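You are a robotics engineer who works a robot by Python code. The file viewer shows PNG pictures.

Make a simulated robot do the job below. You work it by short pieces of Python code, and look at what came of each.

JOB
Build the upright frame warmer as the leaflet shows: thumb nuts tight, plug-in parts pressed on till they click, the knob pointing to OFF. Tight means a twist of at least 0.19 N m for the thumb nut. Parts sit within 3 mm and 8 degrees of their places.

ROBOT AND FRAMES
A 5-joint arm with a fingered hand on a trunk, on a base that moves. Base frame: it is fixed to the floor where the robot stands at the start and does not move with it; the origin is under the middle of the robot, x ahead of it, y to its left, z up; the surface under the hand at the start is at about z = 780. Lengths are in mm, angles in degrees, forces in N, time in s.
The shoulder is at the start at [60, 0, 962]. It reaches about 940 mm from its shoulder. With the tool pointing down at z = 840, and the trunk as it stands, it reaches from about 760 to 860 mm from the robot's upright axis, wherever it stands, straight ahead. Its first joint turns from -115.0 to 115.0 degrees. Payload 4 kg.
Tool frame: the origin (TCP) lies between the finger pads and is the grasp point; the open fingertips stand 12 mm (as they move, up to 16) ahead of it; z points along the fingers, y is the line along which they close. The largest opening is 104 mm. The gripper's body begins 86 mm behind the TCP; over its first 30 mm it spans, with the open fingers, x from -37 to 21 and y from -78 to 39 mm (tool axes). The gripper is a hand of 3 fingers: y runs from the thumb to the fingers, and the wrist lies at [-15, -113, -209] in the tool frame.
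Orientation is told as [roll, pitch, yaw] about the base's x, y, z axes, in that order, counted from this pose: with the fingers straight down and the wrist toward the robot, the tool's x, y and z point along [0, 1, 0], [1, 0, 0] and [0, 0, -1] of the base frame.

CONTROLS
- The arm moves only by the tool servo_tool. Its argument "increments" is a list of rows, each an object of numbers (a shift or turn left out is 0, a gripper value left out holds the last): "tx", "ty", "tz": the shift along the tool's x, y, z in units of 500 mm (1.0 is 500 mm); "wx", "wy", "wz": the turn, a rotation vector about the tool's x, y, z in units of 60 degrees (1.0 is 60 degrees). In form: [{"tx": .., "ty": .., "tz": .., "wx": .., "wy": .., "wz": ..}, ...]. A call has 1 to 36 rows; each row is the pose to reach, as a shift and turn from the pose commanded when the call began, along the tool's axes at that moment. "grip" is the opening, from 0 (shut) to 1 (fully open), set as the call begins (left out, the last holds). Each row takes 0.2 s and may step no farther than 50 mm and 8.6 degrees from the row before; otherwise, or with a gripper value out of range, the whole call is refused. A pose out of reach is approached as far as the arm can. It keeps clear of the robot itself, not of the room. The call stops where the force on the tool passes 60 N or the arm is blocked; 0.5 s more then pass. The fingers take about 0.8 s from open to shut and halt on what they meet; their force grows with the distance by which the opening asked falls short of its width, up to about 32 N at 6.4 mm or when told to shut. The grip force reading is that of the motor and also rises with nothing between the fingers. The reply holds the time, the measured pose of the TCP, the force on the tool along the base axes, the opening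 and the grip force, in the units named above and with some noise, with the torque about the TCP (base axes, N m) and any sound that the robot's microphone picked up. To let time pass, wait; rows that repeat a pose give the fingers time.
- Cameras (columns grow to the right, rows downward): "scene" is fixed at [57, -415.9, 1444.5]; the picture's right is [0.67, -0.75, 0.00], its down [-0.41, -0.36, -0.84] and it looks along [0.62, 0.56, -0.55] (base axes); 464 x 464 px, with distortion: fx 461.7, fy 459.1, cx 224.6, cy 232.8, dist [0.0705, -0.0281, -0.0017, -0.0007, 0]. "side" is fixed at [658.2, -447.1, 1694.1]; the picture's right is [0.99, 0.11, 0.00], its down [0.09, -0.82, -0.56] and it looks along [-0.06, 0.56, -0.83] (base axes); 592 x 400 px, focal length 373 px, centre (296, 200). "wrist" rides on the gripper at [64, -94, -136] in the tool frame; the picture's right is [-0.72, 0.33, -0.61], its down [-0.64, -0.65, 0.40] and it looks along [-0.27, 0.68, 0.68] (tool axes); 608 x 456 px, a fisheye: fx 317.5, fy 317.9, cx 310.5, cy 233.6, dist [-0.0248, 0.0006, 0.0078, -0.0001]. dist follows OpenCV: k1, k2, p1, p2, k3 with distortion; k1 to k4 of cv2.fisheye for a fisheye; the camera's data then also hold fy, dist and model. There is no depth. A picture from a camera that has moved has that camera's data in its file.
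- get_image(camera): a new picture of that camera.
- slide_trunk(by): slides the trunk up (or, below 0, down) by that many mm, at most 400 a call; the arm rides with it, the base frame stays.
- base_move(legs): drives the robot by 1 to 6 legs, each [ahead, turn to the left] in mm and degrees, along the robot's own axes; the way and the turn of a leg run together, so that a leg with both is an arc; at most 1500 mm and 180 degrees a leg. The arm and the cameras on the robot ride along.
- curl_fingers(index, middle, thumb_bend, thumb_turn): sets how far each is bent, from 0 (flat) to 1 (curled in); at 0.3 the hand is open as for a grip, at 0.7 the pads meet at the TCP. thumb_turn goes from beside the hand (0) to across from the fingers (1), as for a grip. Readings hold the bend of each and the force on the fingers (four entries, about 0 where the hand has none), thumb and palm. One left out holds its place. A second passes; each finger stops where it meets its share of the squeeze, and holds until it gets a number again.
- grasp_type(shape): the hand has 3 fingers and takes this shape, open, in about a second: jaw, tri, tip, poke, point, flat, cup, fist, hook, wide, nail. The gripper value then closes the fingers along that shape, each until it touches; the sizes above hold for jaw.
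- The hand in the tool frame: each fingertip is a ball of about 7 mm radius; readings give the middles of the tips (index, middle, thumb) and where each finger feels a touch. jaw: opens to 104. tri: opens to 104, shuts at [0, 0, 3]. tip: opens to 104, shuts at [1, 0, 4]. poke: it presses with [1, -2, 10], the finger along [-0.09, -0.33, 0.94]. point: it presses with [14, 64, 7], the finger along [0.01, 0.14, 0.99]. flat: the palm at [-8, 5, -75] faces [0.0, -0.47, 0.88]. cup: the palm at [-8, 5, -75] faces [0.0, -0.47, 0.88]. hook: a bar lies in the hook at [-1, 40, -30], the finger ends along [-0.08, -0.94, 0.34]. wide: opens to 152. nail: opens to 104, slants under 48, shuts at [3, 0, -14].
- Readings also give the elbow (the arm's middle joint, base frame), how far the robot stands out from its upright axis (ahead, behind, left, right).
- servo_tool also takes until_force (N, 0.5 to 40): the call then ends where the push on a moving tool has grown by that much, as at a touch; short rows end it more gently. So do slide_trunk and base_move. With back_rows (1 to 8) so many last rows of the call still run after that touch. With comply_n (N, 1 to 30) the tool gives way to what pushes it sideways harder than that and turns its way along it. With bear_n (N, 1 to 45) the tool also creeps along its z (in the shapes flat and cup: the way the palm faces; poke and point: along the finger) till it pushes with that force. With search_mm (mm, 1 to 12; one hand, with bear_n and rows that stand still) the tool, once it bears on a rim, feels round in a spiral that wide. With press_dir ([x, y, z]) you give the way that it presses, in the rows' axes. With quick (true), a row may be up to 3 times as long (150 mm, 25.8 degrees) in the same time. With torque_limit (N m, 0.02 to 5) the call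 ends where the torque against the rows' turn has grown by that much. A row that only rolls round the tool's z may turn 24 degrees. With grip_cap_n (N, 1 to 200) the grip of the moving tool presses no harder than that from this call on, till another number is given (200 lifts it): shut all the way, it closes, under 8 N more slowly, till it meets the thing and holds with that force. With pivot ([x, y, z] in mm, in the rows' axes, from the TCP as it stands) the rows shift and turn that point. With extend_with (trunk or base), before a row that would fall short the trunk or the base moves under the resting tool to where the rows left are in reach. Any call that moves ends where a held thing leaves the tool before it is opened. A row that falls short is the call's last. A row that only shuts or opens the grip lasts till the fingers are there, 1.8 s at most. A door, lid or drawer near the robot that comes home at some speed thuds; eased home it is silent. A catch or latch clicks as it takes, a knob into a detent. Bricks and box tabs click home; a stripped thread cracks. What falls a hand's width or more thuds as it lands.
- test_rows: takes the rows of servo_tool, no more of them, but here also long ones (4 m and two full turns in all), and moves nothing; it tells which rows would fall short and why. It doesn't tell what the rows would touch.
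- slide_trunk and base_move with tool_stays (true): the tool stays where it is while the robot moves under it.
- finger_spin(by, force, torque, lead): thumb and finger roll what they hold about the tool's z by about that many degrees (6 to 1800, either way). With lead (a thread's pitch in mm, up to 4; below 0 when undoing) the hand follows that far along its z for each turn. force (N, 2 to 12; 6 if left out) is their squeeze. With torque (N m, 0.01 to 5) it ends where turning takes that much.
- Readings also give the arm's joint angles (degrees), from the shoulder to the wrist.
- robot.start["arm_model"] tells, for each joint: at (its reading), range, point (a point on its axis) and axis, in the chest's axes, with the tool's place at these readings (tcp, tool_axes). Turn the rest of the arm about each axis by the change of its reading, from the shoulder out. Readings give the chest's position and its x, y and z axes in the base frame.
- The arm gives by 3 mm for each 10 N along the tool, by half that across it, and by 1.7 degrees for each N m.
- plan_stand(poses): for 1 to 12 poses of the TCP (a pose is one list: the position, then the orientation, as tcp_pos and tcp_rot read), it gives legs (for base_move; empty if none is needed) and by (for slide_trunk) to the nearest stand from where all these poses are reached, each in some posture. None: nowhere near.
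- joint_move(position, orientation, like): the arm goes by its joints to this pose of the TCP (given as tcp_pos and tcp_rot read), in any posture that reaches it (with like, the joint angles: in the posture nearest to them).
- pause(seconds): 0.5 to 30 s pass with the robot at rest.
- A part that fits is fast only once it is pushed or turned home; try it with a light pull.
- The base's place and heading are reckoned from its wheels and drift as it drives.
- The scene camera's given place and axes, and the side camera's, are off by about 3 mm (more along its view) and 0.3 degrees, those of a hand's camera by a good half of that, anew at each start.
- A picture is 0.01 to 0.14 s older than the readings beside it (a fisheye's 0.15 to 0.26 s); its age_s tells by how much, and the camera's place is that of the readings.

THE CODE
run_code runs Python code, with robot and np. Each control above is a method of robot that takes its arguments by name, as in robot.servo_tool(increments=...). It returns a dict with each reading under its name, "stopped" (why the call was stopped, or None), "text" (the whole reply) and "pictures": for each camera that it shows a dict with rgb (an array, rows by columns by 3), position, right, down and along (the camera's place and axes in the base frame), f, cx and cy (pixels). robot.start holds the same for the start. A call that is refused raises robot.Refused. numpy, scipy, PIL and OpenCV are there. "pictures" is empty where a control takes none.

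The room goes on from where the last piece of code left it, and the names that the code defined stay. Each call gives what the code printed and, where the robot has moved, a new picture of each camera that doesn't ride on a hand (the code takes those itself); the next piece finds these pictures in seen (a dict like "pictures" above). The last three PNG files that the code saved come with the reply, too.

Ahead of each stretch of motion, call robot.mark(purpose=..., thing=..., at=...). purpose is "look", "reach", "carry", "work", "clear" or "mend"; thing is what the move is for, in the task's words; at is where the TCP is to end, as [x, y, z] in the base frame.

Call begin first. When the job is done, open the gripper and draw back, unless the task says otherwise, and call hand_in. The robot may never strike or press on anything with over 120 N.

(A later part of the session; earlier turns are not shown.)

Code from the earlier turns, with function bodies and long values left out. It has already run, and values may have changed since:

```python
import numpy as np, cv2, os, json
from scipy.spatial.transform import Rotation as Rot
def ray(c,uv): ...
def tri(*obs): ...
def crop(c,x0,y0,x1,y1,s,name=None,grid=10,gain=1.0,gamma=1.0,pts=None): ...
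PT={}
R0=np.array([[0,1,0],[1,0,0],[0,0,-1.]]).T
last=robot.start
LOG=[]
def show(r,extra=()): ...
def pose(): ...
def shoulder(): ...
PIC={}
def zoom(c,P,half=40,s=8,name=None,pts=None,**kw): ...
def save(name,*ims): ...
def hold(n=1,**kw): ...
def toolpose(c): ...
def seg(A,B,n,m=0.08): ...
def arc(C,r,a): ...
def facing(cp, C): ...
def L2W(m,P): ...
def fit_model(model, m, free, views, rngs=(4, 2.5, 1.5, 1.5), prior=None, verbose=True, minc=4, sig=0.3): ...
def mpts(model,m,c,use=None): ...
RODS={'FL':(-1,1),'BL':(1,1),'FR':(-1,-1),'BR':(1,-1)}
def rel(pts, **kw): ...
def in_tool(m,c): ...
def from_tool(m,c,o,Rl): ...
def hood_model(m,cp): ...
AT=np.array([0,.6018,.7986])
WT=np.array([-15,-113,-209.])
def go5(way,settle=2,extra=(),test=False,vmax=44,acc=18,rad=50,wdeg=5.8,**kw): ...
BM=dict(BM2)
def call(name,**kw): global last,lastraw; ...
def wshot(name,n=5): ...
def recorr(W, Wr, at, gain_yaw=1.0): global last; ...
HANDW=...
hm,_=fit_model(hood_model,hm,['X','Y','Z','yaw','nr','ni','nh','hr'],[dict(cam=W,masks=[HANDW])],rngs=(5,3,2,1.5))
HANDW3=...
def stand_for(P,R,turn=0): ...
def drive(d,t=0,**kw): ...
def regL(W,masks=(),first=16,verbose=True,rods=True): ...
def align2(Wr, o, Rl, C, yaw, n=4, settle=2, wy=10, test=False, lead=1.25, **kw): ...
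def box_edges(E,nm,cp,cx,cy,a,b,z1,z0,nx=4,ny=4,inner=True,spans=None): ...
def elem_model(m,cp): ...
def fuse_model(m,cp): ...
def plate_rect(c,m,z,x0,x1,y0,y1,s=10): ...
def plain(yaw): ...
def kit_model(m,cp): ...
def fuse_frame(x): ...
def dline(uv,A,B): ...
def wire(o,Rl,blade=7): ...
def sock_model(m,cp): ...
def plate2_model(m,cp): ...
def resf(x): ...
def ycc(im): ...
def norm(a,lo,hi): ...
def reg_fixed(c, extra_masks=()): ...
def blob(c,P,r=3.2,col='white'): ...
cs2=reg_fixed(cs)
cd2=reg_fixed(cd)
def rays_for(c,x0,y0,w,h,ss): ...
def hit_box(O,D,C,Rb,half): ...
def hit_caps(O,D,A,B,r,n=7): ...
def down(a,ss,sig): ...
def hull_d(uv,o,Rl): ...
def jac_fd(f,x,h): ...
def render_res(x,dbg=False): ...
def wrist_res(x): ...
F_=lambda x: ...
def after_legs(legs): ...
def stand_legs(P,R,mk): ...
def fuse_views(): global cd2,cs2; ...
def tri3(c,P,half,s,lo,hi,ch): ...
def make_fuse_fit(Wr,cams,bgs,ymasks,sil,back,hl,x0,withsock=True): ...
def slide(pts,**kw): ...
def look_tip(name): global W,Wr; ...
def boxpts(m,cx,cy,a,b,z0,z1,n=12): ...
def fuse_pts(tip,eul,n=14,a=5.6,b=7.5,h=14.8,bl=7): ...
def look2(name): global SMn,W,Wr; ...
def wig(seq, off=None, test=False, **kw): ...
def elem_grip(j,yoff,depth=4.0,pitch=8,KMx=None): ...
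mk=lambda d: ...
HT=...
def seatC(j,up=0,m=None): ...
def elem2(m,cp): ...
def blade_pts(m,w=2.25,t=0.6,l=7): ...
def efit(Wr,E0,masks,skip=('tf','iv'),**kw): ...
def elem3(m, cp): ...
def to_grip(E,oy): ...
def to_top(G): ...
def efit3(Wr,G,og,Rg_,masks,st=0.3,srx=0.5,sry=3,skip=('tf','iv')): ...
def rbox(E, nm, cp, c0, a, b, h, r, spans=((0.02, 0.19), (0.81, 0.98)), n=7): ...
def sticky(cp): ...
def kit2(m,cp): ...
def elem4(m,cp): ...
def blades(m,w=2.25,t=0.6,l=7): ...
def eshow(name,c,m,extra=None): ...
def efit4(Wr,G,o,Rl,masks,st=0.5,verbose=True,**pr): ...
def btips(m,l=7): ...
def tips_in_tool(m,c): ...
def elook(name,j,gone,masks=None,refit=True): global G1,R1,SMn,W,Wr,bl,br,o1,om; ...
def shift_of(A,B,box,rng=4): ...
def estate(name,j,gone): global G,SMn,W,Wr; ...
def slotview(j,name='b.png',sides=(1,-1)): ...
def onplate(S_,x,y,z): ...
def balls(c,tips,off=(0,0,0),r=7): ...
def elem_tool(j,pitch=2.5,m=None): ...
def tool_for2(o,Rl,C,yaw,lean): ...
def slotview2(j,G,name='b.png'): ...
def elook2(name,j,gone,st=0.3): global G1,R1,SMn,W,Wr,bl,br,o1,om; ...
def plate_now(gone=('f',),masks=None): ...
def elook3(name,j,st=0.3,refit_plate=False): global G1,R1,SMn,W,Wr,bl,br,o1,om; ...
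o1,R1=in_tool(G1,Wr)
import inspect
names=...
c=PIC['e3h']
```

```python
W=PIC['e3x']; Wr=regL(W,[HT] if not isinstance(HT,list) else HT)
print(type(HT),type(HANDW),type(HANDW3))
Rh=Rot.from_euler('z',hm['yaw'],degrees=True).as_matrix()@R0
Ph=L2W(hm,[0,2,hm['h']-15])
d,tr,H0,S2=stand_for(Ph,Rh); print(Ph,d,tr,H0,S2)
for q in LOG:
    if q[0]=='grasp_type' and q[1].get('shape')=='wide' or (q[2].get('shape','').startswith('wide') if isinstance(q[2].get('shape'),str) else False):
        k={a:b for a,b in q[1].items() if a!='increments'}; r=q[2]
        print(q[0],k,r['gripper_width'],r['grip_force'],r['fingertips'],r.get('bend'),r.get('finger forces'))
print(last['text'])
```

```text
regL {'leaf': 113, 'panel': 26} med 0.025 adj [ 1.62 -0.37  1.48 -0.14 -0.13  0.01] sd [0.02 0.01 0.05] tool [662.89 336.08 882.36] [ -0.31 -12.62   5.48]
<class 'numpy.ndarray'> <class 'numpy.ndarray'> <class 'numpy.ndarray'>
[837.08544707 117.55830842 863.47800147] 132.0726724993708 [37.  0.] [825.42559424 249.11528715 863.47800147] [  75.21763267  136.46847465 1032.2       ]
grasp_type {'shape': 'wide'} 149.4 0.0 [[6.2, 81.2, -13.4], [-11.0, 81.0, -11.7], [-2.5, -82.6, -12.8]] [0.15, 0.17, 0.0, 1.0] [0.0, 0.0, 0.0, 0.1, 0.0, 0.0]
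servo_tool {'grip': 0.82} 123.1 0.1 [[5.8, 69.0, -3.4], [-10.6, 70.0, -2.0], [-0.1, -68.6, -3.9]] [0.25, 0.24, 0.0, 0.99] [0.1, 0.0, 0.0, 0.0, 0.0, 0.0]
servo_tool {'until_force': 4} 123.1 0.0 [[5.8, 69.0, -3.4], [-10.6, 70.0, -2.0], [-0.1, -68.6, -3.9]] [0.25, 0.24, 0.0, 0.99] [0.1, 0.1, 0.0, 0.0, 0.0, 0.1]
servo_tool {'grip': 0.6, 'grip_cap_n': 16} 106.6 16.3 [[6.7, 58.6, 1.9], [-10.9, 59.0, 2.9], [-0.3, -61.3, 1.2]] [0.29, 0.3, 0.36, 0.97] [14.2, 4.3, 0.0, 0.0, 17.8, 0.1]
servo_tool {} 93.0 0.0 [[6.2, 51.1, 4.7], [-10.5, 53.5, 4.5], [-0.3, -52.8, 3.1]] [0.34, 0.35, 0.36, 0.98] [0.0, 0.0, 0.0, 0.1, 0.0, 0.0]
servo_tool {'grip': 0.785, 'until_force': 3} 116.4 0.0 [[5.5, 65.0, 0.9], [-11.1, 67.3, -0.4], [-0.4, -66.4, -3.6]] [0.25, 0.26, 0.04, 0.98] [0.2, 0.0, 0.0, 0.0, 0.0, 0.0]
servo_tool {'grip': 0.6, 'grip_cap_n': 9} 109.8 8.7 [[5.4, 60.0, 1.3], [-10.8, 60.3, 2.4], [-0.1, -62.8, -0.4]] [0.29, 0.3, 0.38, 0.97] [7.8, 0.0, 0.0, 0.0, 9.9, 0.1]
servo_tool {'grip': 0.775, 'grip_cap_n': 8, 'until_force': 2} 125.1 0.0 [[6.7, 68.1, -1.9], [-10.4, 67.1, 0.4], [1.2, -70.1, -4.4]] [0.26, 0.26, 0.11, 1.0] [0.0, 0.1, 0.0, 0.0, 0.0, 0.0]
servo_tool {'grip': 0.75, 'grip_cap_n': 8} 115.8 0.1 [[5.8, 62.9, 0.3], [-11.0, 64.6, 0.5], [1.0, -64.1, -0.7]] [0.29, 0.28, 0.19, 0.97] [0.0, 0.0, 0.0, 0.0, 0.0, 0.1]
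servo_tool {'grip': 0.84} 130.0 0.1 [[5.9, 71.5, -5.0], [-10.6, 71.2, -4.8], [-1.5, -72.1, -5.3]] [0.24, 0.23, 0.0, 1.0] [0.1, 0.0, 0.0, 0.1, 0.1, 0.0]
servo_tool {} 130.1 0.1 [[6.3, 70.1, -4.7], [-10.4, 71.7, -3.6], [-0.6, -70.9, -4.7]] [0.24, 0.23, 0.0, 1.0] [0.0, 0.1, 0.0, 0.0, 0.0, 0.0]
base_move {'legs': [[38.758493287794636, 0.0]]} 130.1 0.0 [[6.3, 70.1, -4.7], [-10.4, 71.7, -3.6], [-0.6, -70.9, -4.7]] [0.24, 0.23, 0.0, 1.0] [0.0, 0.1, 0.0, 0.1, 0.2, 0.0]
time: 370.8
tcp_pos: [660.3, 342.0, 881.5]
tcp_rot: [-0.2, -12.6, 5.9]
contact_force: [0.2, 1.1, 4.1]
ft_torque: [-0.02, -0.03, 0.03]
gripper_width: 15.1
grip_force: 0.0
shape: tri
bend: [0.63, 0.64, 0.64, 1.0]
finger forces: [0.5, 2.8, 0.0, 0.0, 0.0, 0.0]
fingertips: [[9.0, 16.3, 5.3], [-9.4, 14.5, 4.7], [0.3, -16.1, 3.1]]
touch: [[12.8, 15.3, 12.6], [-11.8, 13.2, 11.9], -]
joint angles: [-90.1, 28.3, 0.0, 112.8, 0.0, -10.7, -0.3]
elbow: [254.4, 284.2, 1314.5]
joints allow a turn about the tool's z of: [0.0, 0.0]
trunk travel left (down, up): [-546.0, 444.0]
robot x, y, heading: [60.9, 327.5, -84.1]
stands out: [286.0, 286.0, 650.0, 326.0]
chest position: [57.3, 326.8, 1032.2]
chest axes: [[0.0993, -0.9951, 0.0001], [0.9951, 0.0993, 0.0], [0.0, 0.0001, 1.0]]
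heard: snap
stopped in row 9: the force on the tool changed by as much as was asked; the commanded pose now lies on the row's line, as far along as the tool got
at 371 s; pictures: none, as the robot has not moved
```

```python
recorr(W,Wr,pose()[0])
d,tr,H0,S2=stand_for(Ph,Rh); p=pose()[0]
robot.mark(purpose='clear',thing='heater element',at=[float(p[0]),float(p[1]),930.0])
r=go5([[p[0],p[1],935,47,0],[H0[0]-8,H0[1],940,37,0]],rad=25,settle=0)
robot.mark(purpose='reach',thing='hood',at=[float(x) for x in Ph])
d,tr,H0,S2=stand_for(Ph,Rh)
drive(d,0)
r=call('grasp_type',shape='wide'); show(r,['fingertips'])
W=wshot('h_h'); fuse_views()
save('a.png',crop(W,0,0,608,456,2.5,grid=50))
save('b.png',zoom(cs2,pose()[0],70,6),zoom(cd2,pose()[0],70,6))
```

```text
recorr by [ 1.6  -0.35  0.  ] 0.01  total at 700,200: [ 1.1 -6.5  0. ] -0.63
stopped=None | time=372.9 | tcp_pos=[815.1, 248.1, 937.5] | tcp_rot=[-0.1, 0.8, -2.43] | contact_force=[0.1, 0.7, 0.1] | ft_torque=[-0.01, 0.0, -0.02] | gripper_width=16.9 | grip_force=0.1
   > joints allow a turn about the tool's z of: [0.0, 0.0]
stopped=None | time=374.2 | tcp_pos=[828.3, 121.3, 937.1] | tcp_rot=[-0.2, 0.7, -2.33] | contact_force=[-0.4, 0.1, 0.3] | ft_torque=[-0.03, 0.02, 0.01] | gripper_width=16.9 | grip_force=0.1 | robot x, y, heading=[65.2, 199.4, -84.4]
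shoulder [  77.2  138.2 1032.7]
stopped=None | time=375.1 | tcp_pos=[827.9, 121.9, 935.9] | tcp_rot=[-0.1, 0.7, -2.33] | contact_force=[-0.3, -0.5, -0.4] | ft_torque=[-0.03, 0.04, 0.0] | gripper_width=148.7 | grip_force=0.1 | fingertips=[[6.5, 80.3, -13.1], [-11.0, 79.4, -10.9], [-1.3, -82.1, -12.6]]
h_h tool by camera [827.6 119.7 937. ] [-0.02  0.62 -2.28]
at 375 s; pictures: scene, side, a.png, b.png
```

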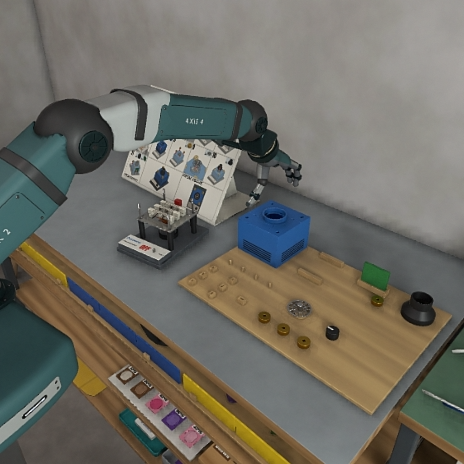

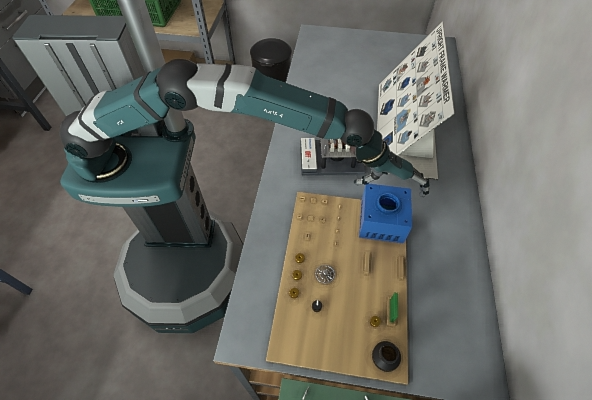

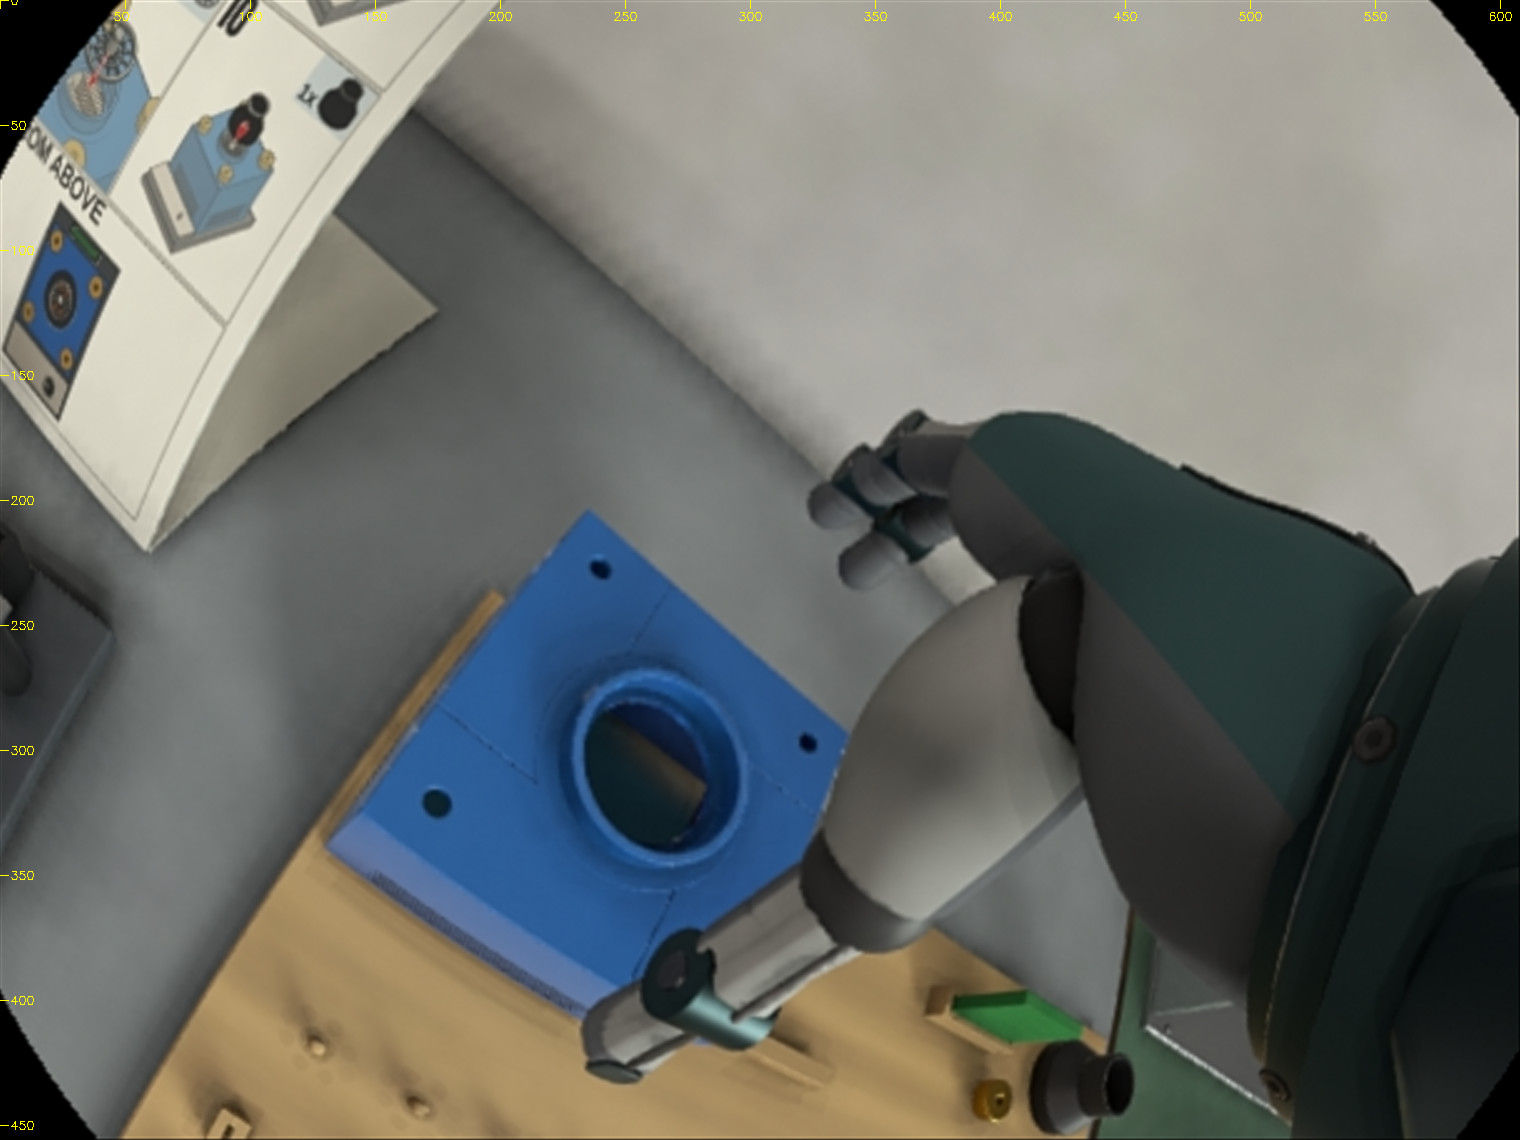

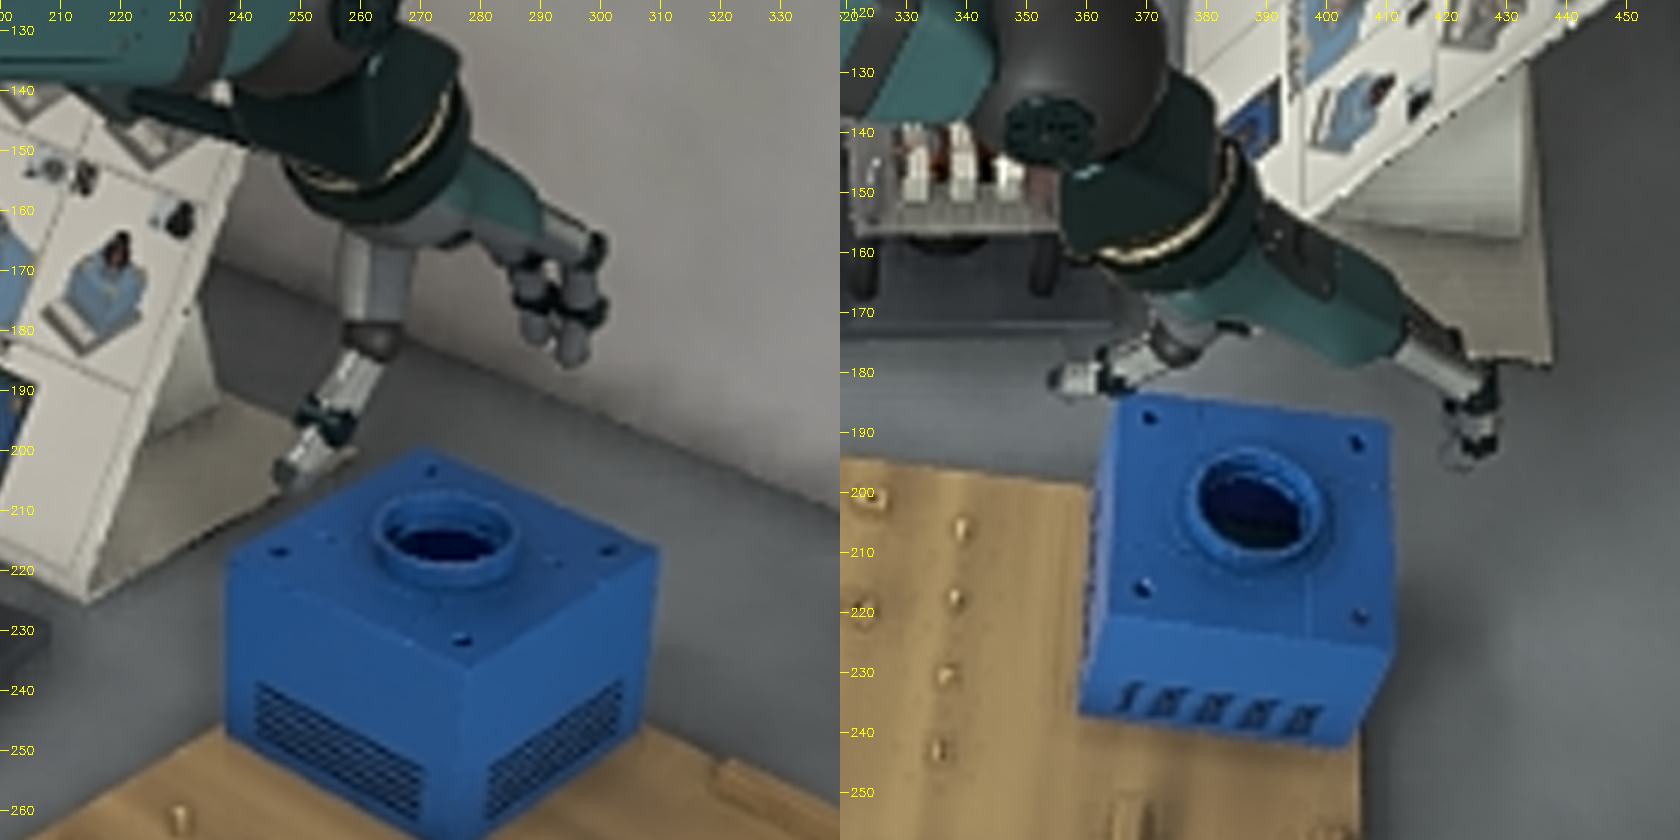

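```python
W=PIC['h_h']
HW=np.array([[225,440],[228,400],[255,375],[318,345],[330,300],[345,265],[330,235],[318,200],[345,170],[365,158],[420,160],[608,200],[608,456],[420,380],[345,390],[315,425],[260,440]])
print(HANDW.shape)
Wr=regL(W,[HW])
p,R=toolpose(Wr)
for nm,a,b,c_ in (('MCP',(343,357),(262,182),(375,175)),('IP',(283,397),(254.5,196),(364,182)),('tip',(250,417),(248.5,203),(356.5,181.5))):
    P,e=tri((Wr,a),(cs2,b),(cd2,c_)); print(nm,(R.T@(P-p)).round(1),e)
m,cams=fit_model(hood_model,hm,['X','Y','Z','yaw'],[dict(cam=Wr,masks=[HW],skip=('neck','bot','vert'))])
pts=mpts(hood_model,m,Wr)
save('a.png',crop(Wr,120,190,360,440,5,pts=pts))
ims=[crop(PIC[k],180,150,440,456,3,grid=20) for k in ('p_l','p_g')]
save('b.png',*ims)
```

```text
(18, 2)
regL {'leaf': 19, 'panel': 0} med 0.028 adj [ 0.02 -1.83  0.47 -0.13  0.13 -0.06] sd [0.38 0.15 0.24] tool [827.63 117.9  937.46] [-0.15  0.75 -2.35]
MCP [ -3.8 -45.7 -52. ] [array([ 0.4, -1.6]), array([-0.1, -0.1]), array([-0.3,  0.2])]
IP [ -3.  -65.1 -23.2] [array([-2. ,  3.7]), array([0.7, 0.5]), array([ 0.6, -0.8])]
tip [  2.  -80.2 -11.8] [array([-5. ,  7.4]), array([ 0.2, -0.3]), array([1.4, 0.1])]
{'X': '836.72±0.22', 'Y': '113.29±0.30', 'Z': '788.94±0.38', 'yaw': '-2.65±0.21'}
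  view n 42 med 0.16 adj [0. 0. 0. 0. 0. 0.]
at 375 s; pictures: a.png, b.png
```

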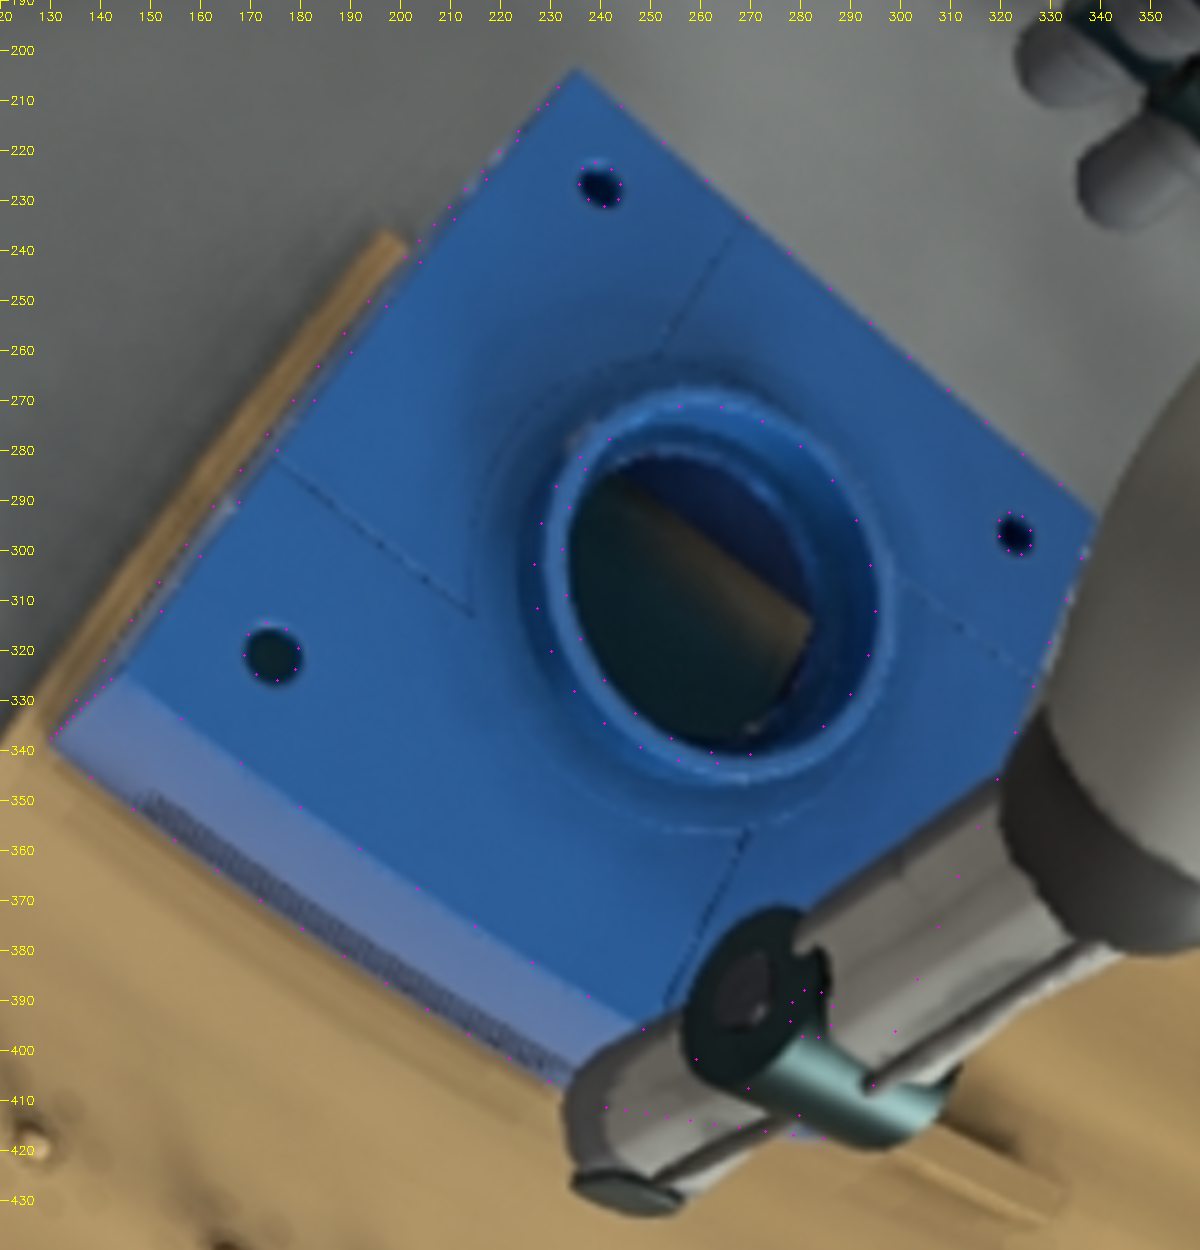

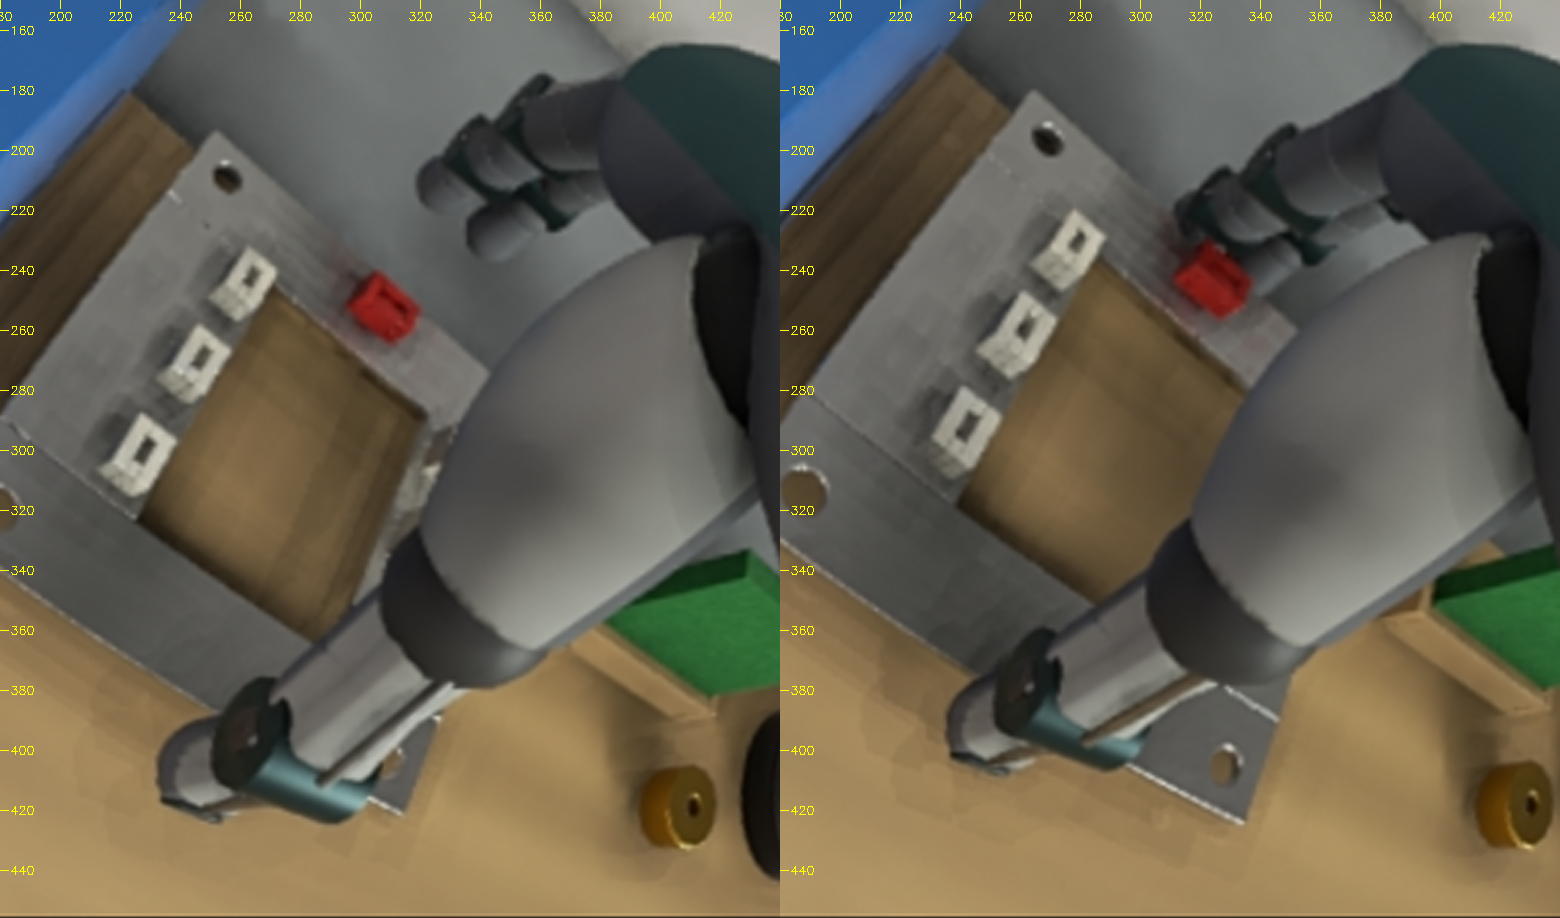

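```python
def tplane(c,uv,x):
    p,R=toolpose(c); o_=R.T@(np.array(c['position'])-p); d_=R.T@ray(c,uv); return o_+d_*(x-o_[0])/d_[0]
# centres of the IP joint's end cap (x about +8)
for k,uv in (('h_h',(268.5,387.5)),('p_l',(260.5,392)),('p_g',(260,375.5))):
    print(k,[tplane(PIC[k],uv,x).round(1) for x in (6,9)],PIC[k]['tips'][2])
hP=m; Ct=L2W(hP,[0,0,hP['h']]); print(Ct)
og=np.array([-0.5,-3,-12.]); Rg=R0.T
align2(Wr,og,Rg,Ct,hP['yaw'],test=True,wy=3)
```

```text
h_h [array([  6. , -63.3, -25.3]), array([  9. , -65. , -31.1])] [ -1.3 -82.1 -12.6]
p_l [array([  6. , -65.5, -20.4]), array([  9. , -67.1, -26.5])] [ -0.1 -68.6  -3.9]
p_g [array([  6. , -56.9, -13.1]), array([  9. , -58.9, -19.5])] [ -0.3 -61.3   1.2]
[836.72256796 113.28556821 877.58202102]
aim: th,rho [37.05  0.05] part [-0.13 -0.   -2.66] shift [ 12.12  -4.28 -71.88]
at 375 s; pictures: none, as the robot has not moved
```

```python
recorr(W,Wr,pose()[0])
og=np.array([-0.5,-3,-13.])
robot.mark(purpose='reach',thing='hood',at=[837.0,114.0,865.0])
r=align2(Wr,og,Rg,Ct,hP['yaw'],n=6,settle=1,wy=3,lead=1.6,grip=0.92,until_force=5)
show(r,['fingertips','finger forces'])
W=wshot('h_l'); m0=from_tool(dict(hP),W,*in_tool(hP,Wr)) if False else hP
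m,cams=fit_model(hood_model,hP,['X','Y','Z','yaw'],[dict(cam=W,masks=[HW],skip=('neck','bot','vert'))],rngs=(7,4,2,1.5))
o,Rl=in_tool(m,W); print((o+Rl@[0,0,m['h']]).round(2))
save('a.png',crop(W,60,130,420,456,4,pts=mpts(hood_model,m,W),grid=20))
```

```text
recorr by [ 0.04 -1.83  0.  ] -0.06  total at 700,200: [ 1.3 -8.1  0. ] -0.69
aim: th,rho [37.05  0.04] part [-0.13 -0.   -2.66] shift [ 12.12  -4.28 -72.88]
stopped=None | time=378.6 | tcp_pos=[839.1, 114.5, 863.8] | tcp_rot=[-0.1, 0.0, -2.49] | contact_force=[-0.3, -1.0, 0.9] | ft_torque=[-0.01, 0.01, -0.01] | gripper_width=141.4 | grip_force=0.0
   > joints allow a turn about the tool's z of: [0.0, 0.0]
stopped=None | time=378.6 | tcp_pos=[839.1, 114.5, 863.8] | tcp_rot=[-0.1, 0.0, -2.49] | contact_force=[-0.3, -1.0, 0.9] | ft_torque=[-0.01, 0.01, -0.01] | gripper_width=141.4 | grip_force=0.0 | fingertips=[[5.9, 76.2, -9.2], [-10.7, 76.4, -8.0], [-0.5, -76.7, -8.9]] | finger forces=[0.0, 0.0, 0.0, 0.0, 0.0, 0.1]
   > joints allow a turn about the tool's z of: [0.0, 0.0]
h_l tool by camera [838.5 113.2 862.9] [-0.21  0.03 -2.42]
{'X': '835.50±0.14', 'Y': '112.36±0.12', 'Z': '787.01±0.19', 'yaw': '-2.59±0.11'}
  view n 50 med 0.23 adj [0. 0. 0. 0. 0. 0.]
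[ -1.05  -2.96 -12.78]
at 379 s; pictures: scene, side, a.png
```

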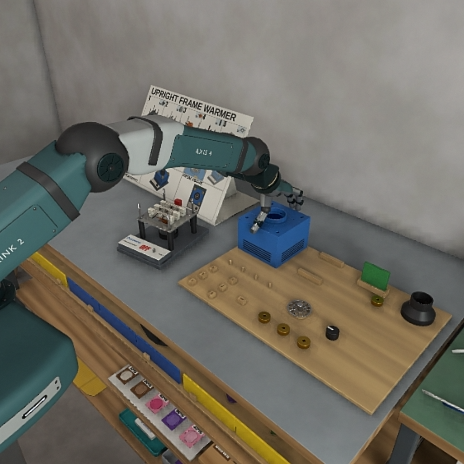

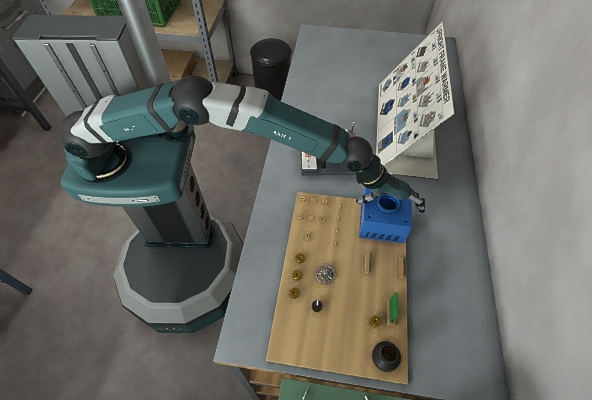

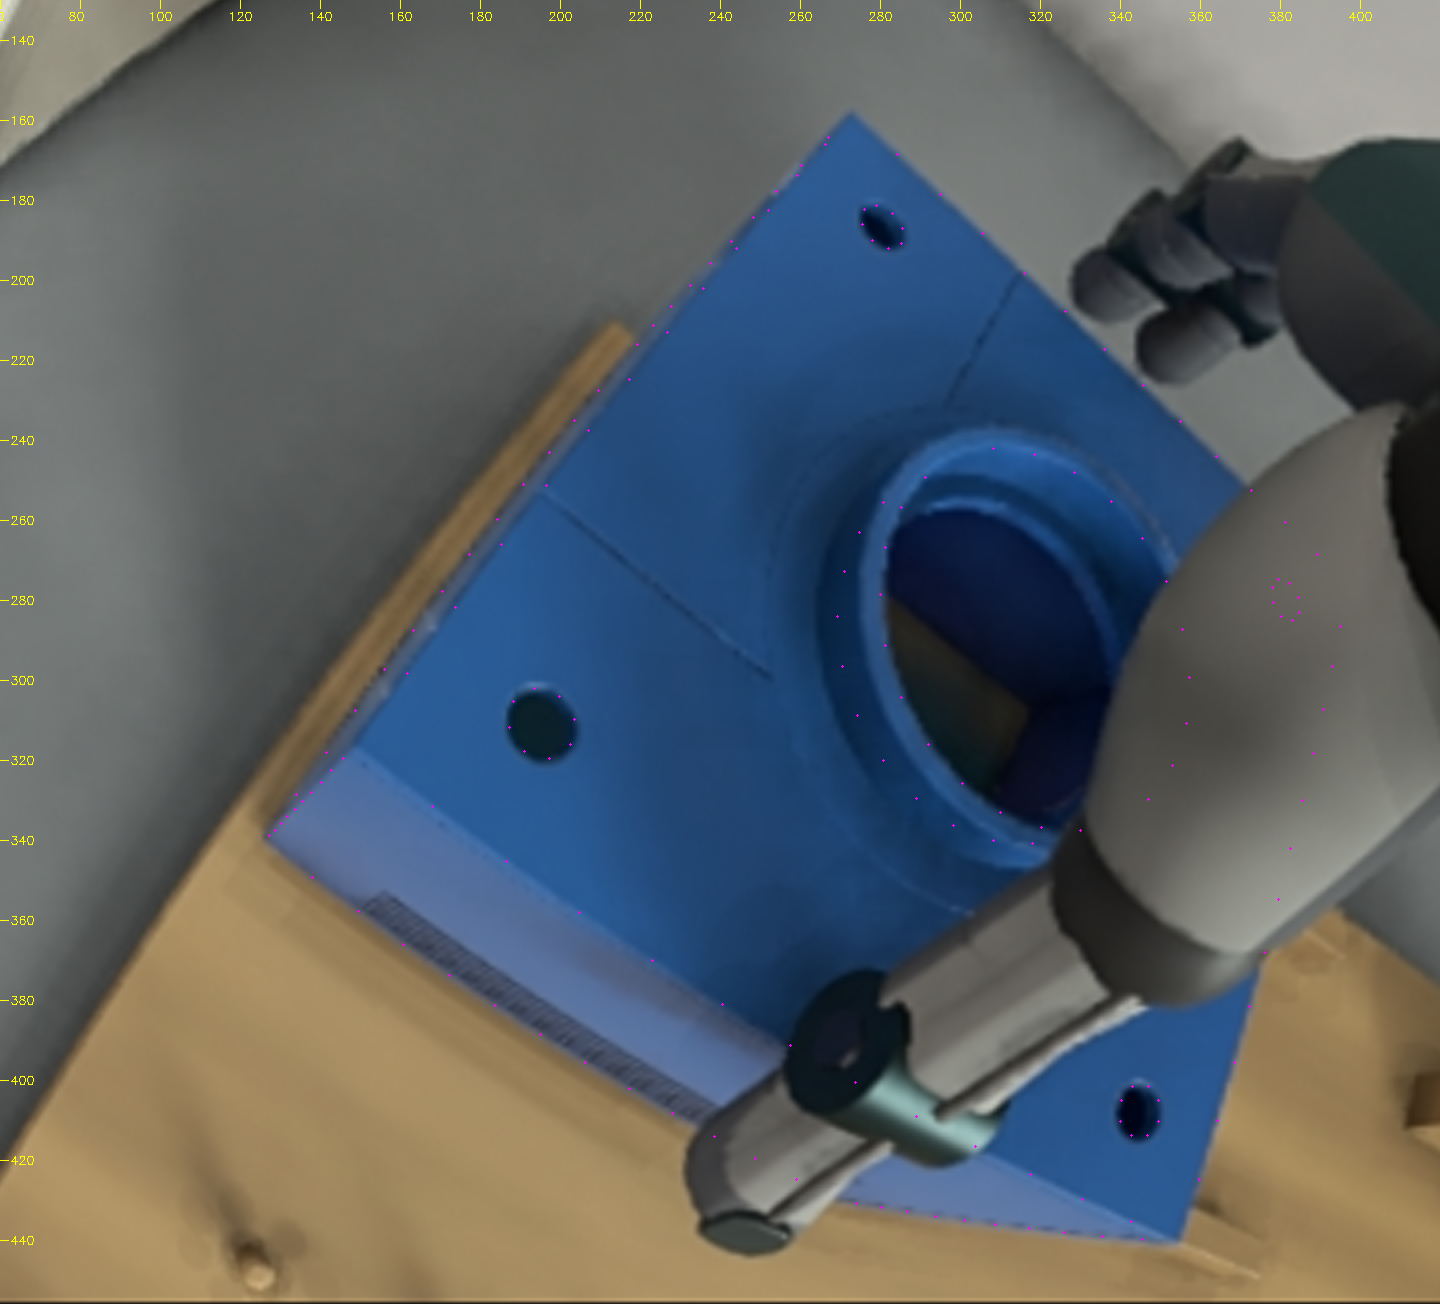

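```python
r=hold(1,grip=0.5,grip_cap_n=26); print(r['touch'],r['bend'])
W=wshot('h_g')
m,cams=fit_model(hood_model,m,['X','Y','Z','yaw'],[dict(cam=W,masks=[HW],skip=('neck','bot','vert'))],rngs=(5,3,2,1.5))
o,Rl=in_tool(m,W); print((o+Rl@[0,0,m['h']]).round(2))
save('a.png',crop(W,60,130,420,456,4,pts=mpts(hood_model,m,W),grid=20))
```

```text
stopped=None | time=379.9 | tcp_pos=[839.7, 113.8, 865.8] | tcp_rot=[-0.1, 0.1, -2.49] | contact_force=[-2.7, -1.8, 4.7] | ft_torque=[0.0, -0.01, 0.05] | gripper_width=116.7 | grip_force=26.4 | fingertips=[[5.8, 63.2, -0.4], [-10.7, 61.9, 0.9], [0.3, -69.8, -3.7]] | finger forces=[18.8, 8.0, 0.0, 0.0, 29.1, 0.0]
   > mean force: [-0.47, -0.17, 2.35]
   > touch: [[6.1, 57.2, -10.3], [-10.6, 57.9, 0.9], [-0.1, -64.0, -10.4]]
   > joints allow a turn about the tool's z of: [0.0, 0.0]
[[6.1, 57.2, -10.3], [-10.6, 57.9, 0.9], [-0.1, -64.0, -10.4]] [0.28, 0.28, 0.0, 0.98]
h_g tool by camera [838.6 112.4 866.5] [-0.27  0.21 -2.42]
{'X': '834.48±0.15', 'Y': '111.60±0.16', 'Z': '789.20±0.22', 'yaw': '-2.34±0.12'}
  view n 47 med 0.28 adj [0. 0. 0. 0. 0. 0.]
[ -1.05  -4.08 -11.27]
at 380 s; pictures: scene, side, a.png
```

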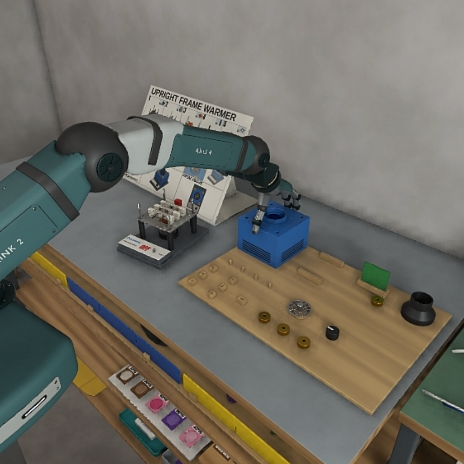

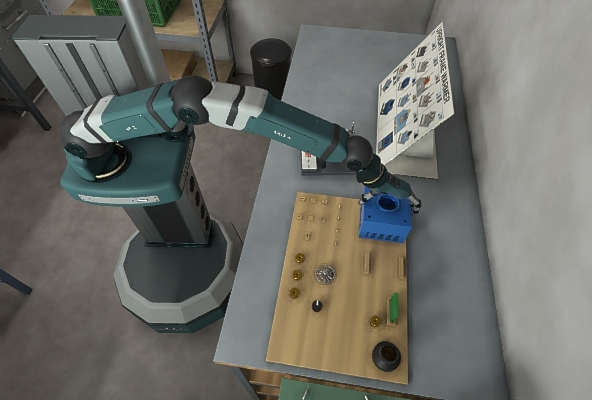

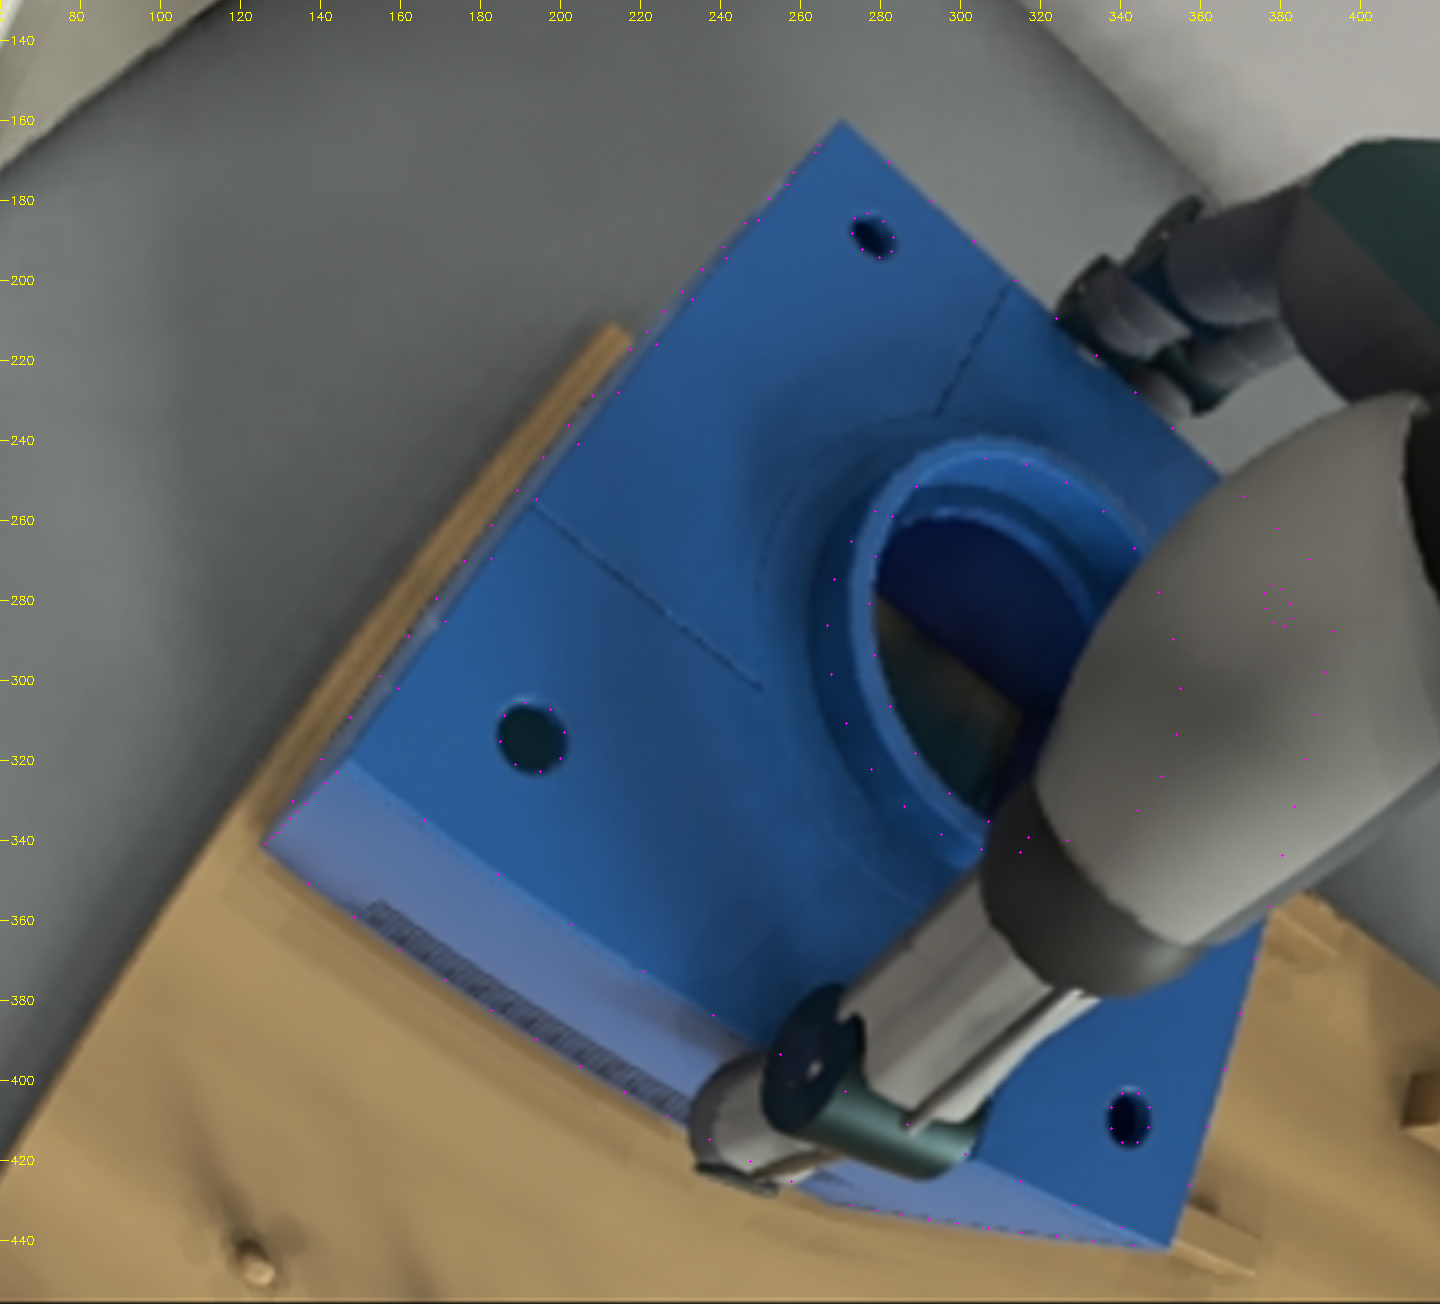

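```python
robot.mark(purpose='carry',thing='hood',at=[699.0,341.0,874.0])
r=rel([[0,0,z] for z in (3,8,16,27,38,44,44)],extra=['fingertips','finger forces'])
W=wshot('h_c'); m0=from_tool(m,W,o,Rl)
m1,cams=fit_model(hood_model,m0,['X','Y','Z','yaw','rx','ry'],[dict(cam=W,masks=[HW],skip=('neck',))],rngs=(5,3,2,1.5))
o1,Rl1=in_tool(m1,W); print((o1+Rl1@[0,0,m['h']]).round(2))
save('a.png',crop(W,60,130,420,456,4,pts=mpts(hood_model,m1,W),grid=20))
```

```text
stopped=None | time=381.7 | tcp_pos=[839.2, 114.4, 907.7] | tcp_rot=[-0.1, 0.0, -2.49] | contact_force=[-0.5, 0.4, -1.8] | ft_torque=[-0.01, 0.01, 0.03] | gripper_width=114.6 | grip_force=25.9 | fingertips=[[6.5, 65.0, -1.7], [-11.0, 63.1, 1.3], [1.2, -68.1, -2.9]] | finger forces=[21.6, 10.8, 0.0, 0.1, 32.3, 0.1]
   > touch: [[7.1, 59.3, -9.3], [-10.9, 58.7, 1.7], [0.7, -63.0, -8.1]]
   > joints allow a turn about the tool's z of: [0.0, 0.0]
h_c tool by camera [839.7 113.2 907.7] [-0.2   0.01 -2.47]
Traceback (most recent call last):
  File "code240", line 4, in <module>
    m1,cams=fit_model(hood_model,m0,['X','Y','Z','yaw','rx','ry'],[dict(cam=W,masks=[HW],skip=('neck',))],rngs=(5,3,2,1.5))
            ~~~~~~~~~^^^^^^^^^^^^^^^^^^^^^^^^^^^^^^^^^^^^^^^^^^^^^^^^^^^^^^^^^^^^^^^^^^^^^^^^^^^^^^^^^^^^^^^^^^^^^^^^^^^^^^
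  File "code17", line 57, in fit_model
    s=least_squares(res,np.concatenate([[m[k] for k in free]]+[adj[i] for i in ia]),diff_step=None,x_scale=1.0,max_nfev=30)
  File "code17", line 51, in res
    out.append((((uv-e)*n).sum(1))[ok])
                  ~~^~
ValueError: operands could not be broadcast together with shapes (112,2) (134,2)
at 382 s; pictures: scene, side
```

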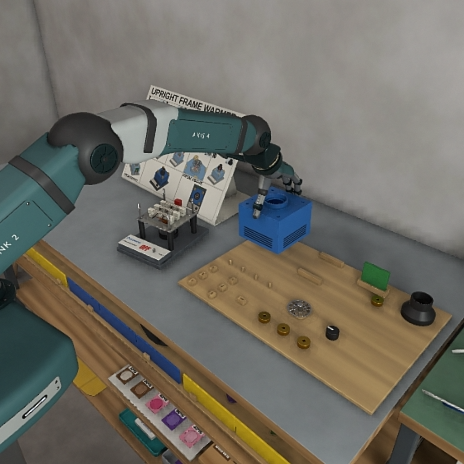

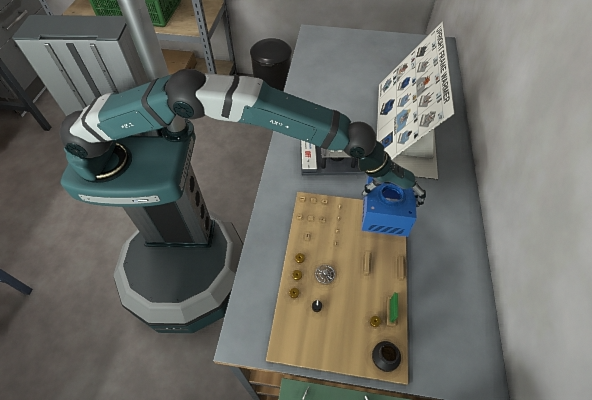

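```python
def hood_w(m,cp):
    E={}; a,b,h=m['a'],m['b'],m['h']
    E['topB']=seg((a,b,h),(a,-b,h),16,0.04); E['topR']=seg((a,-b,h),(-a,-b,h),24,0.03); E['topF']=seg((-a,-b,h),(-a,b,h),20,0.04)
    E['botF']=seg((-a,-b,0),(-a,b,0),20,0.04); E['vertFR']=seg((-a,-b,0),(-a,-b,h),14,0.05)
    E['topL']=seg((-a,b,h),(a,b,h),16,0.04); E['botL']=seg((-a,b,0),(a,b,0),16,0.04)
    for k,(sx,sy) in RODS.items(): E['hole'+k]=arc([sx*m['ha'],sy*m['hb'],h],m['hr'],np.arange(0,360,30))
    f=facing(cp,(0,0)); E['neck_t']=arc([0,0,h+m['nh']],m['nr'],f+180+np.arange(-90,91,10)); E['neck_i']=arc([0,0,h+m['nh']],m['ni'],np.arange(0,360,12))
    return E
HG=np.array([[226,445],[226,400],[248,385],[262,372],[302,343],[315,315],[335,270],[360,245],[320,212],[335,188],[358,174],[420,160],[608,200],[608,456],[420,345],[352,383],[330,385],[309,405],[306,425],[285,430],[258,435]])
W=PIC['h_c']
m1,cams=fit_model(hood_w,dict(m0,nr=28.3,ni=25.3),['X','Y','Z','yaw','rx','ry'],[dict(cam=W,masks=[HG],skip=('neck','topL','botL'))],rngs=(6,3,2,1.5))
o1,Rl1=in_tool(m1,W); print((o1+Rl1@[0,0,m['h']]).round(2))
save('a.png',crop(W,60,130,420,456,4,pts=mpts(hood_w,m1,W),grid=20))
```

```text
{'X': '838.38±0.16', 'Y': '109.43±0.35', 'Z': '828.15±0.17', 'yaw': '-3.17±0.09', 'rx': '-2.29±0.21', 'ry': '-0.77±0.10'}
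  view n 87 med 0.17 adj [0. 0. 0. 0. 0. 0.]
[-0.27 -2.29 -9.02]
at 382 s; pictures: a.png
```

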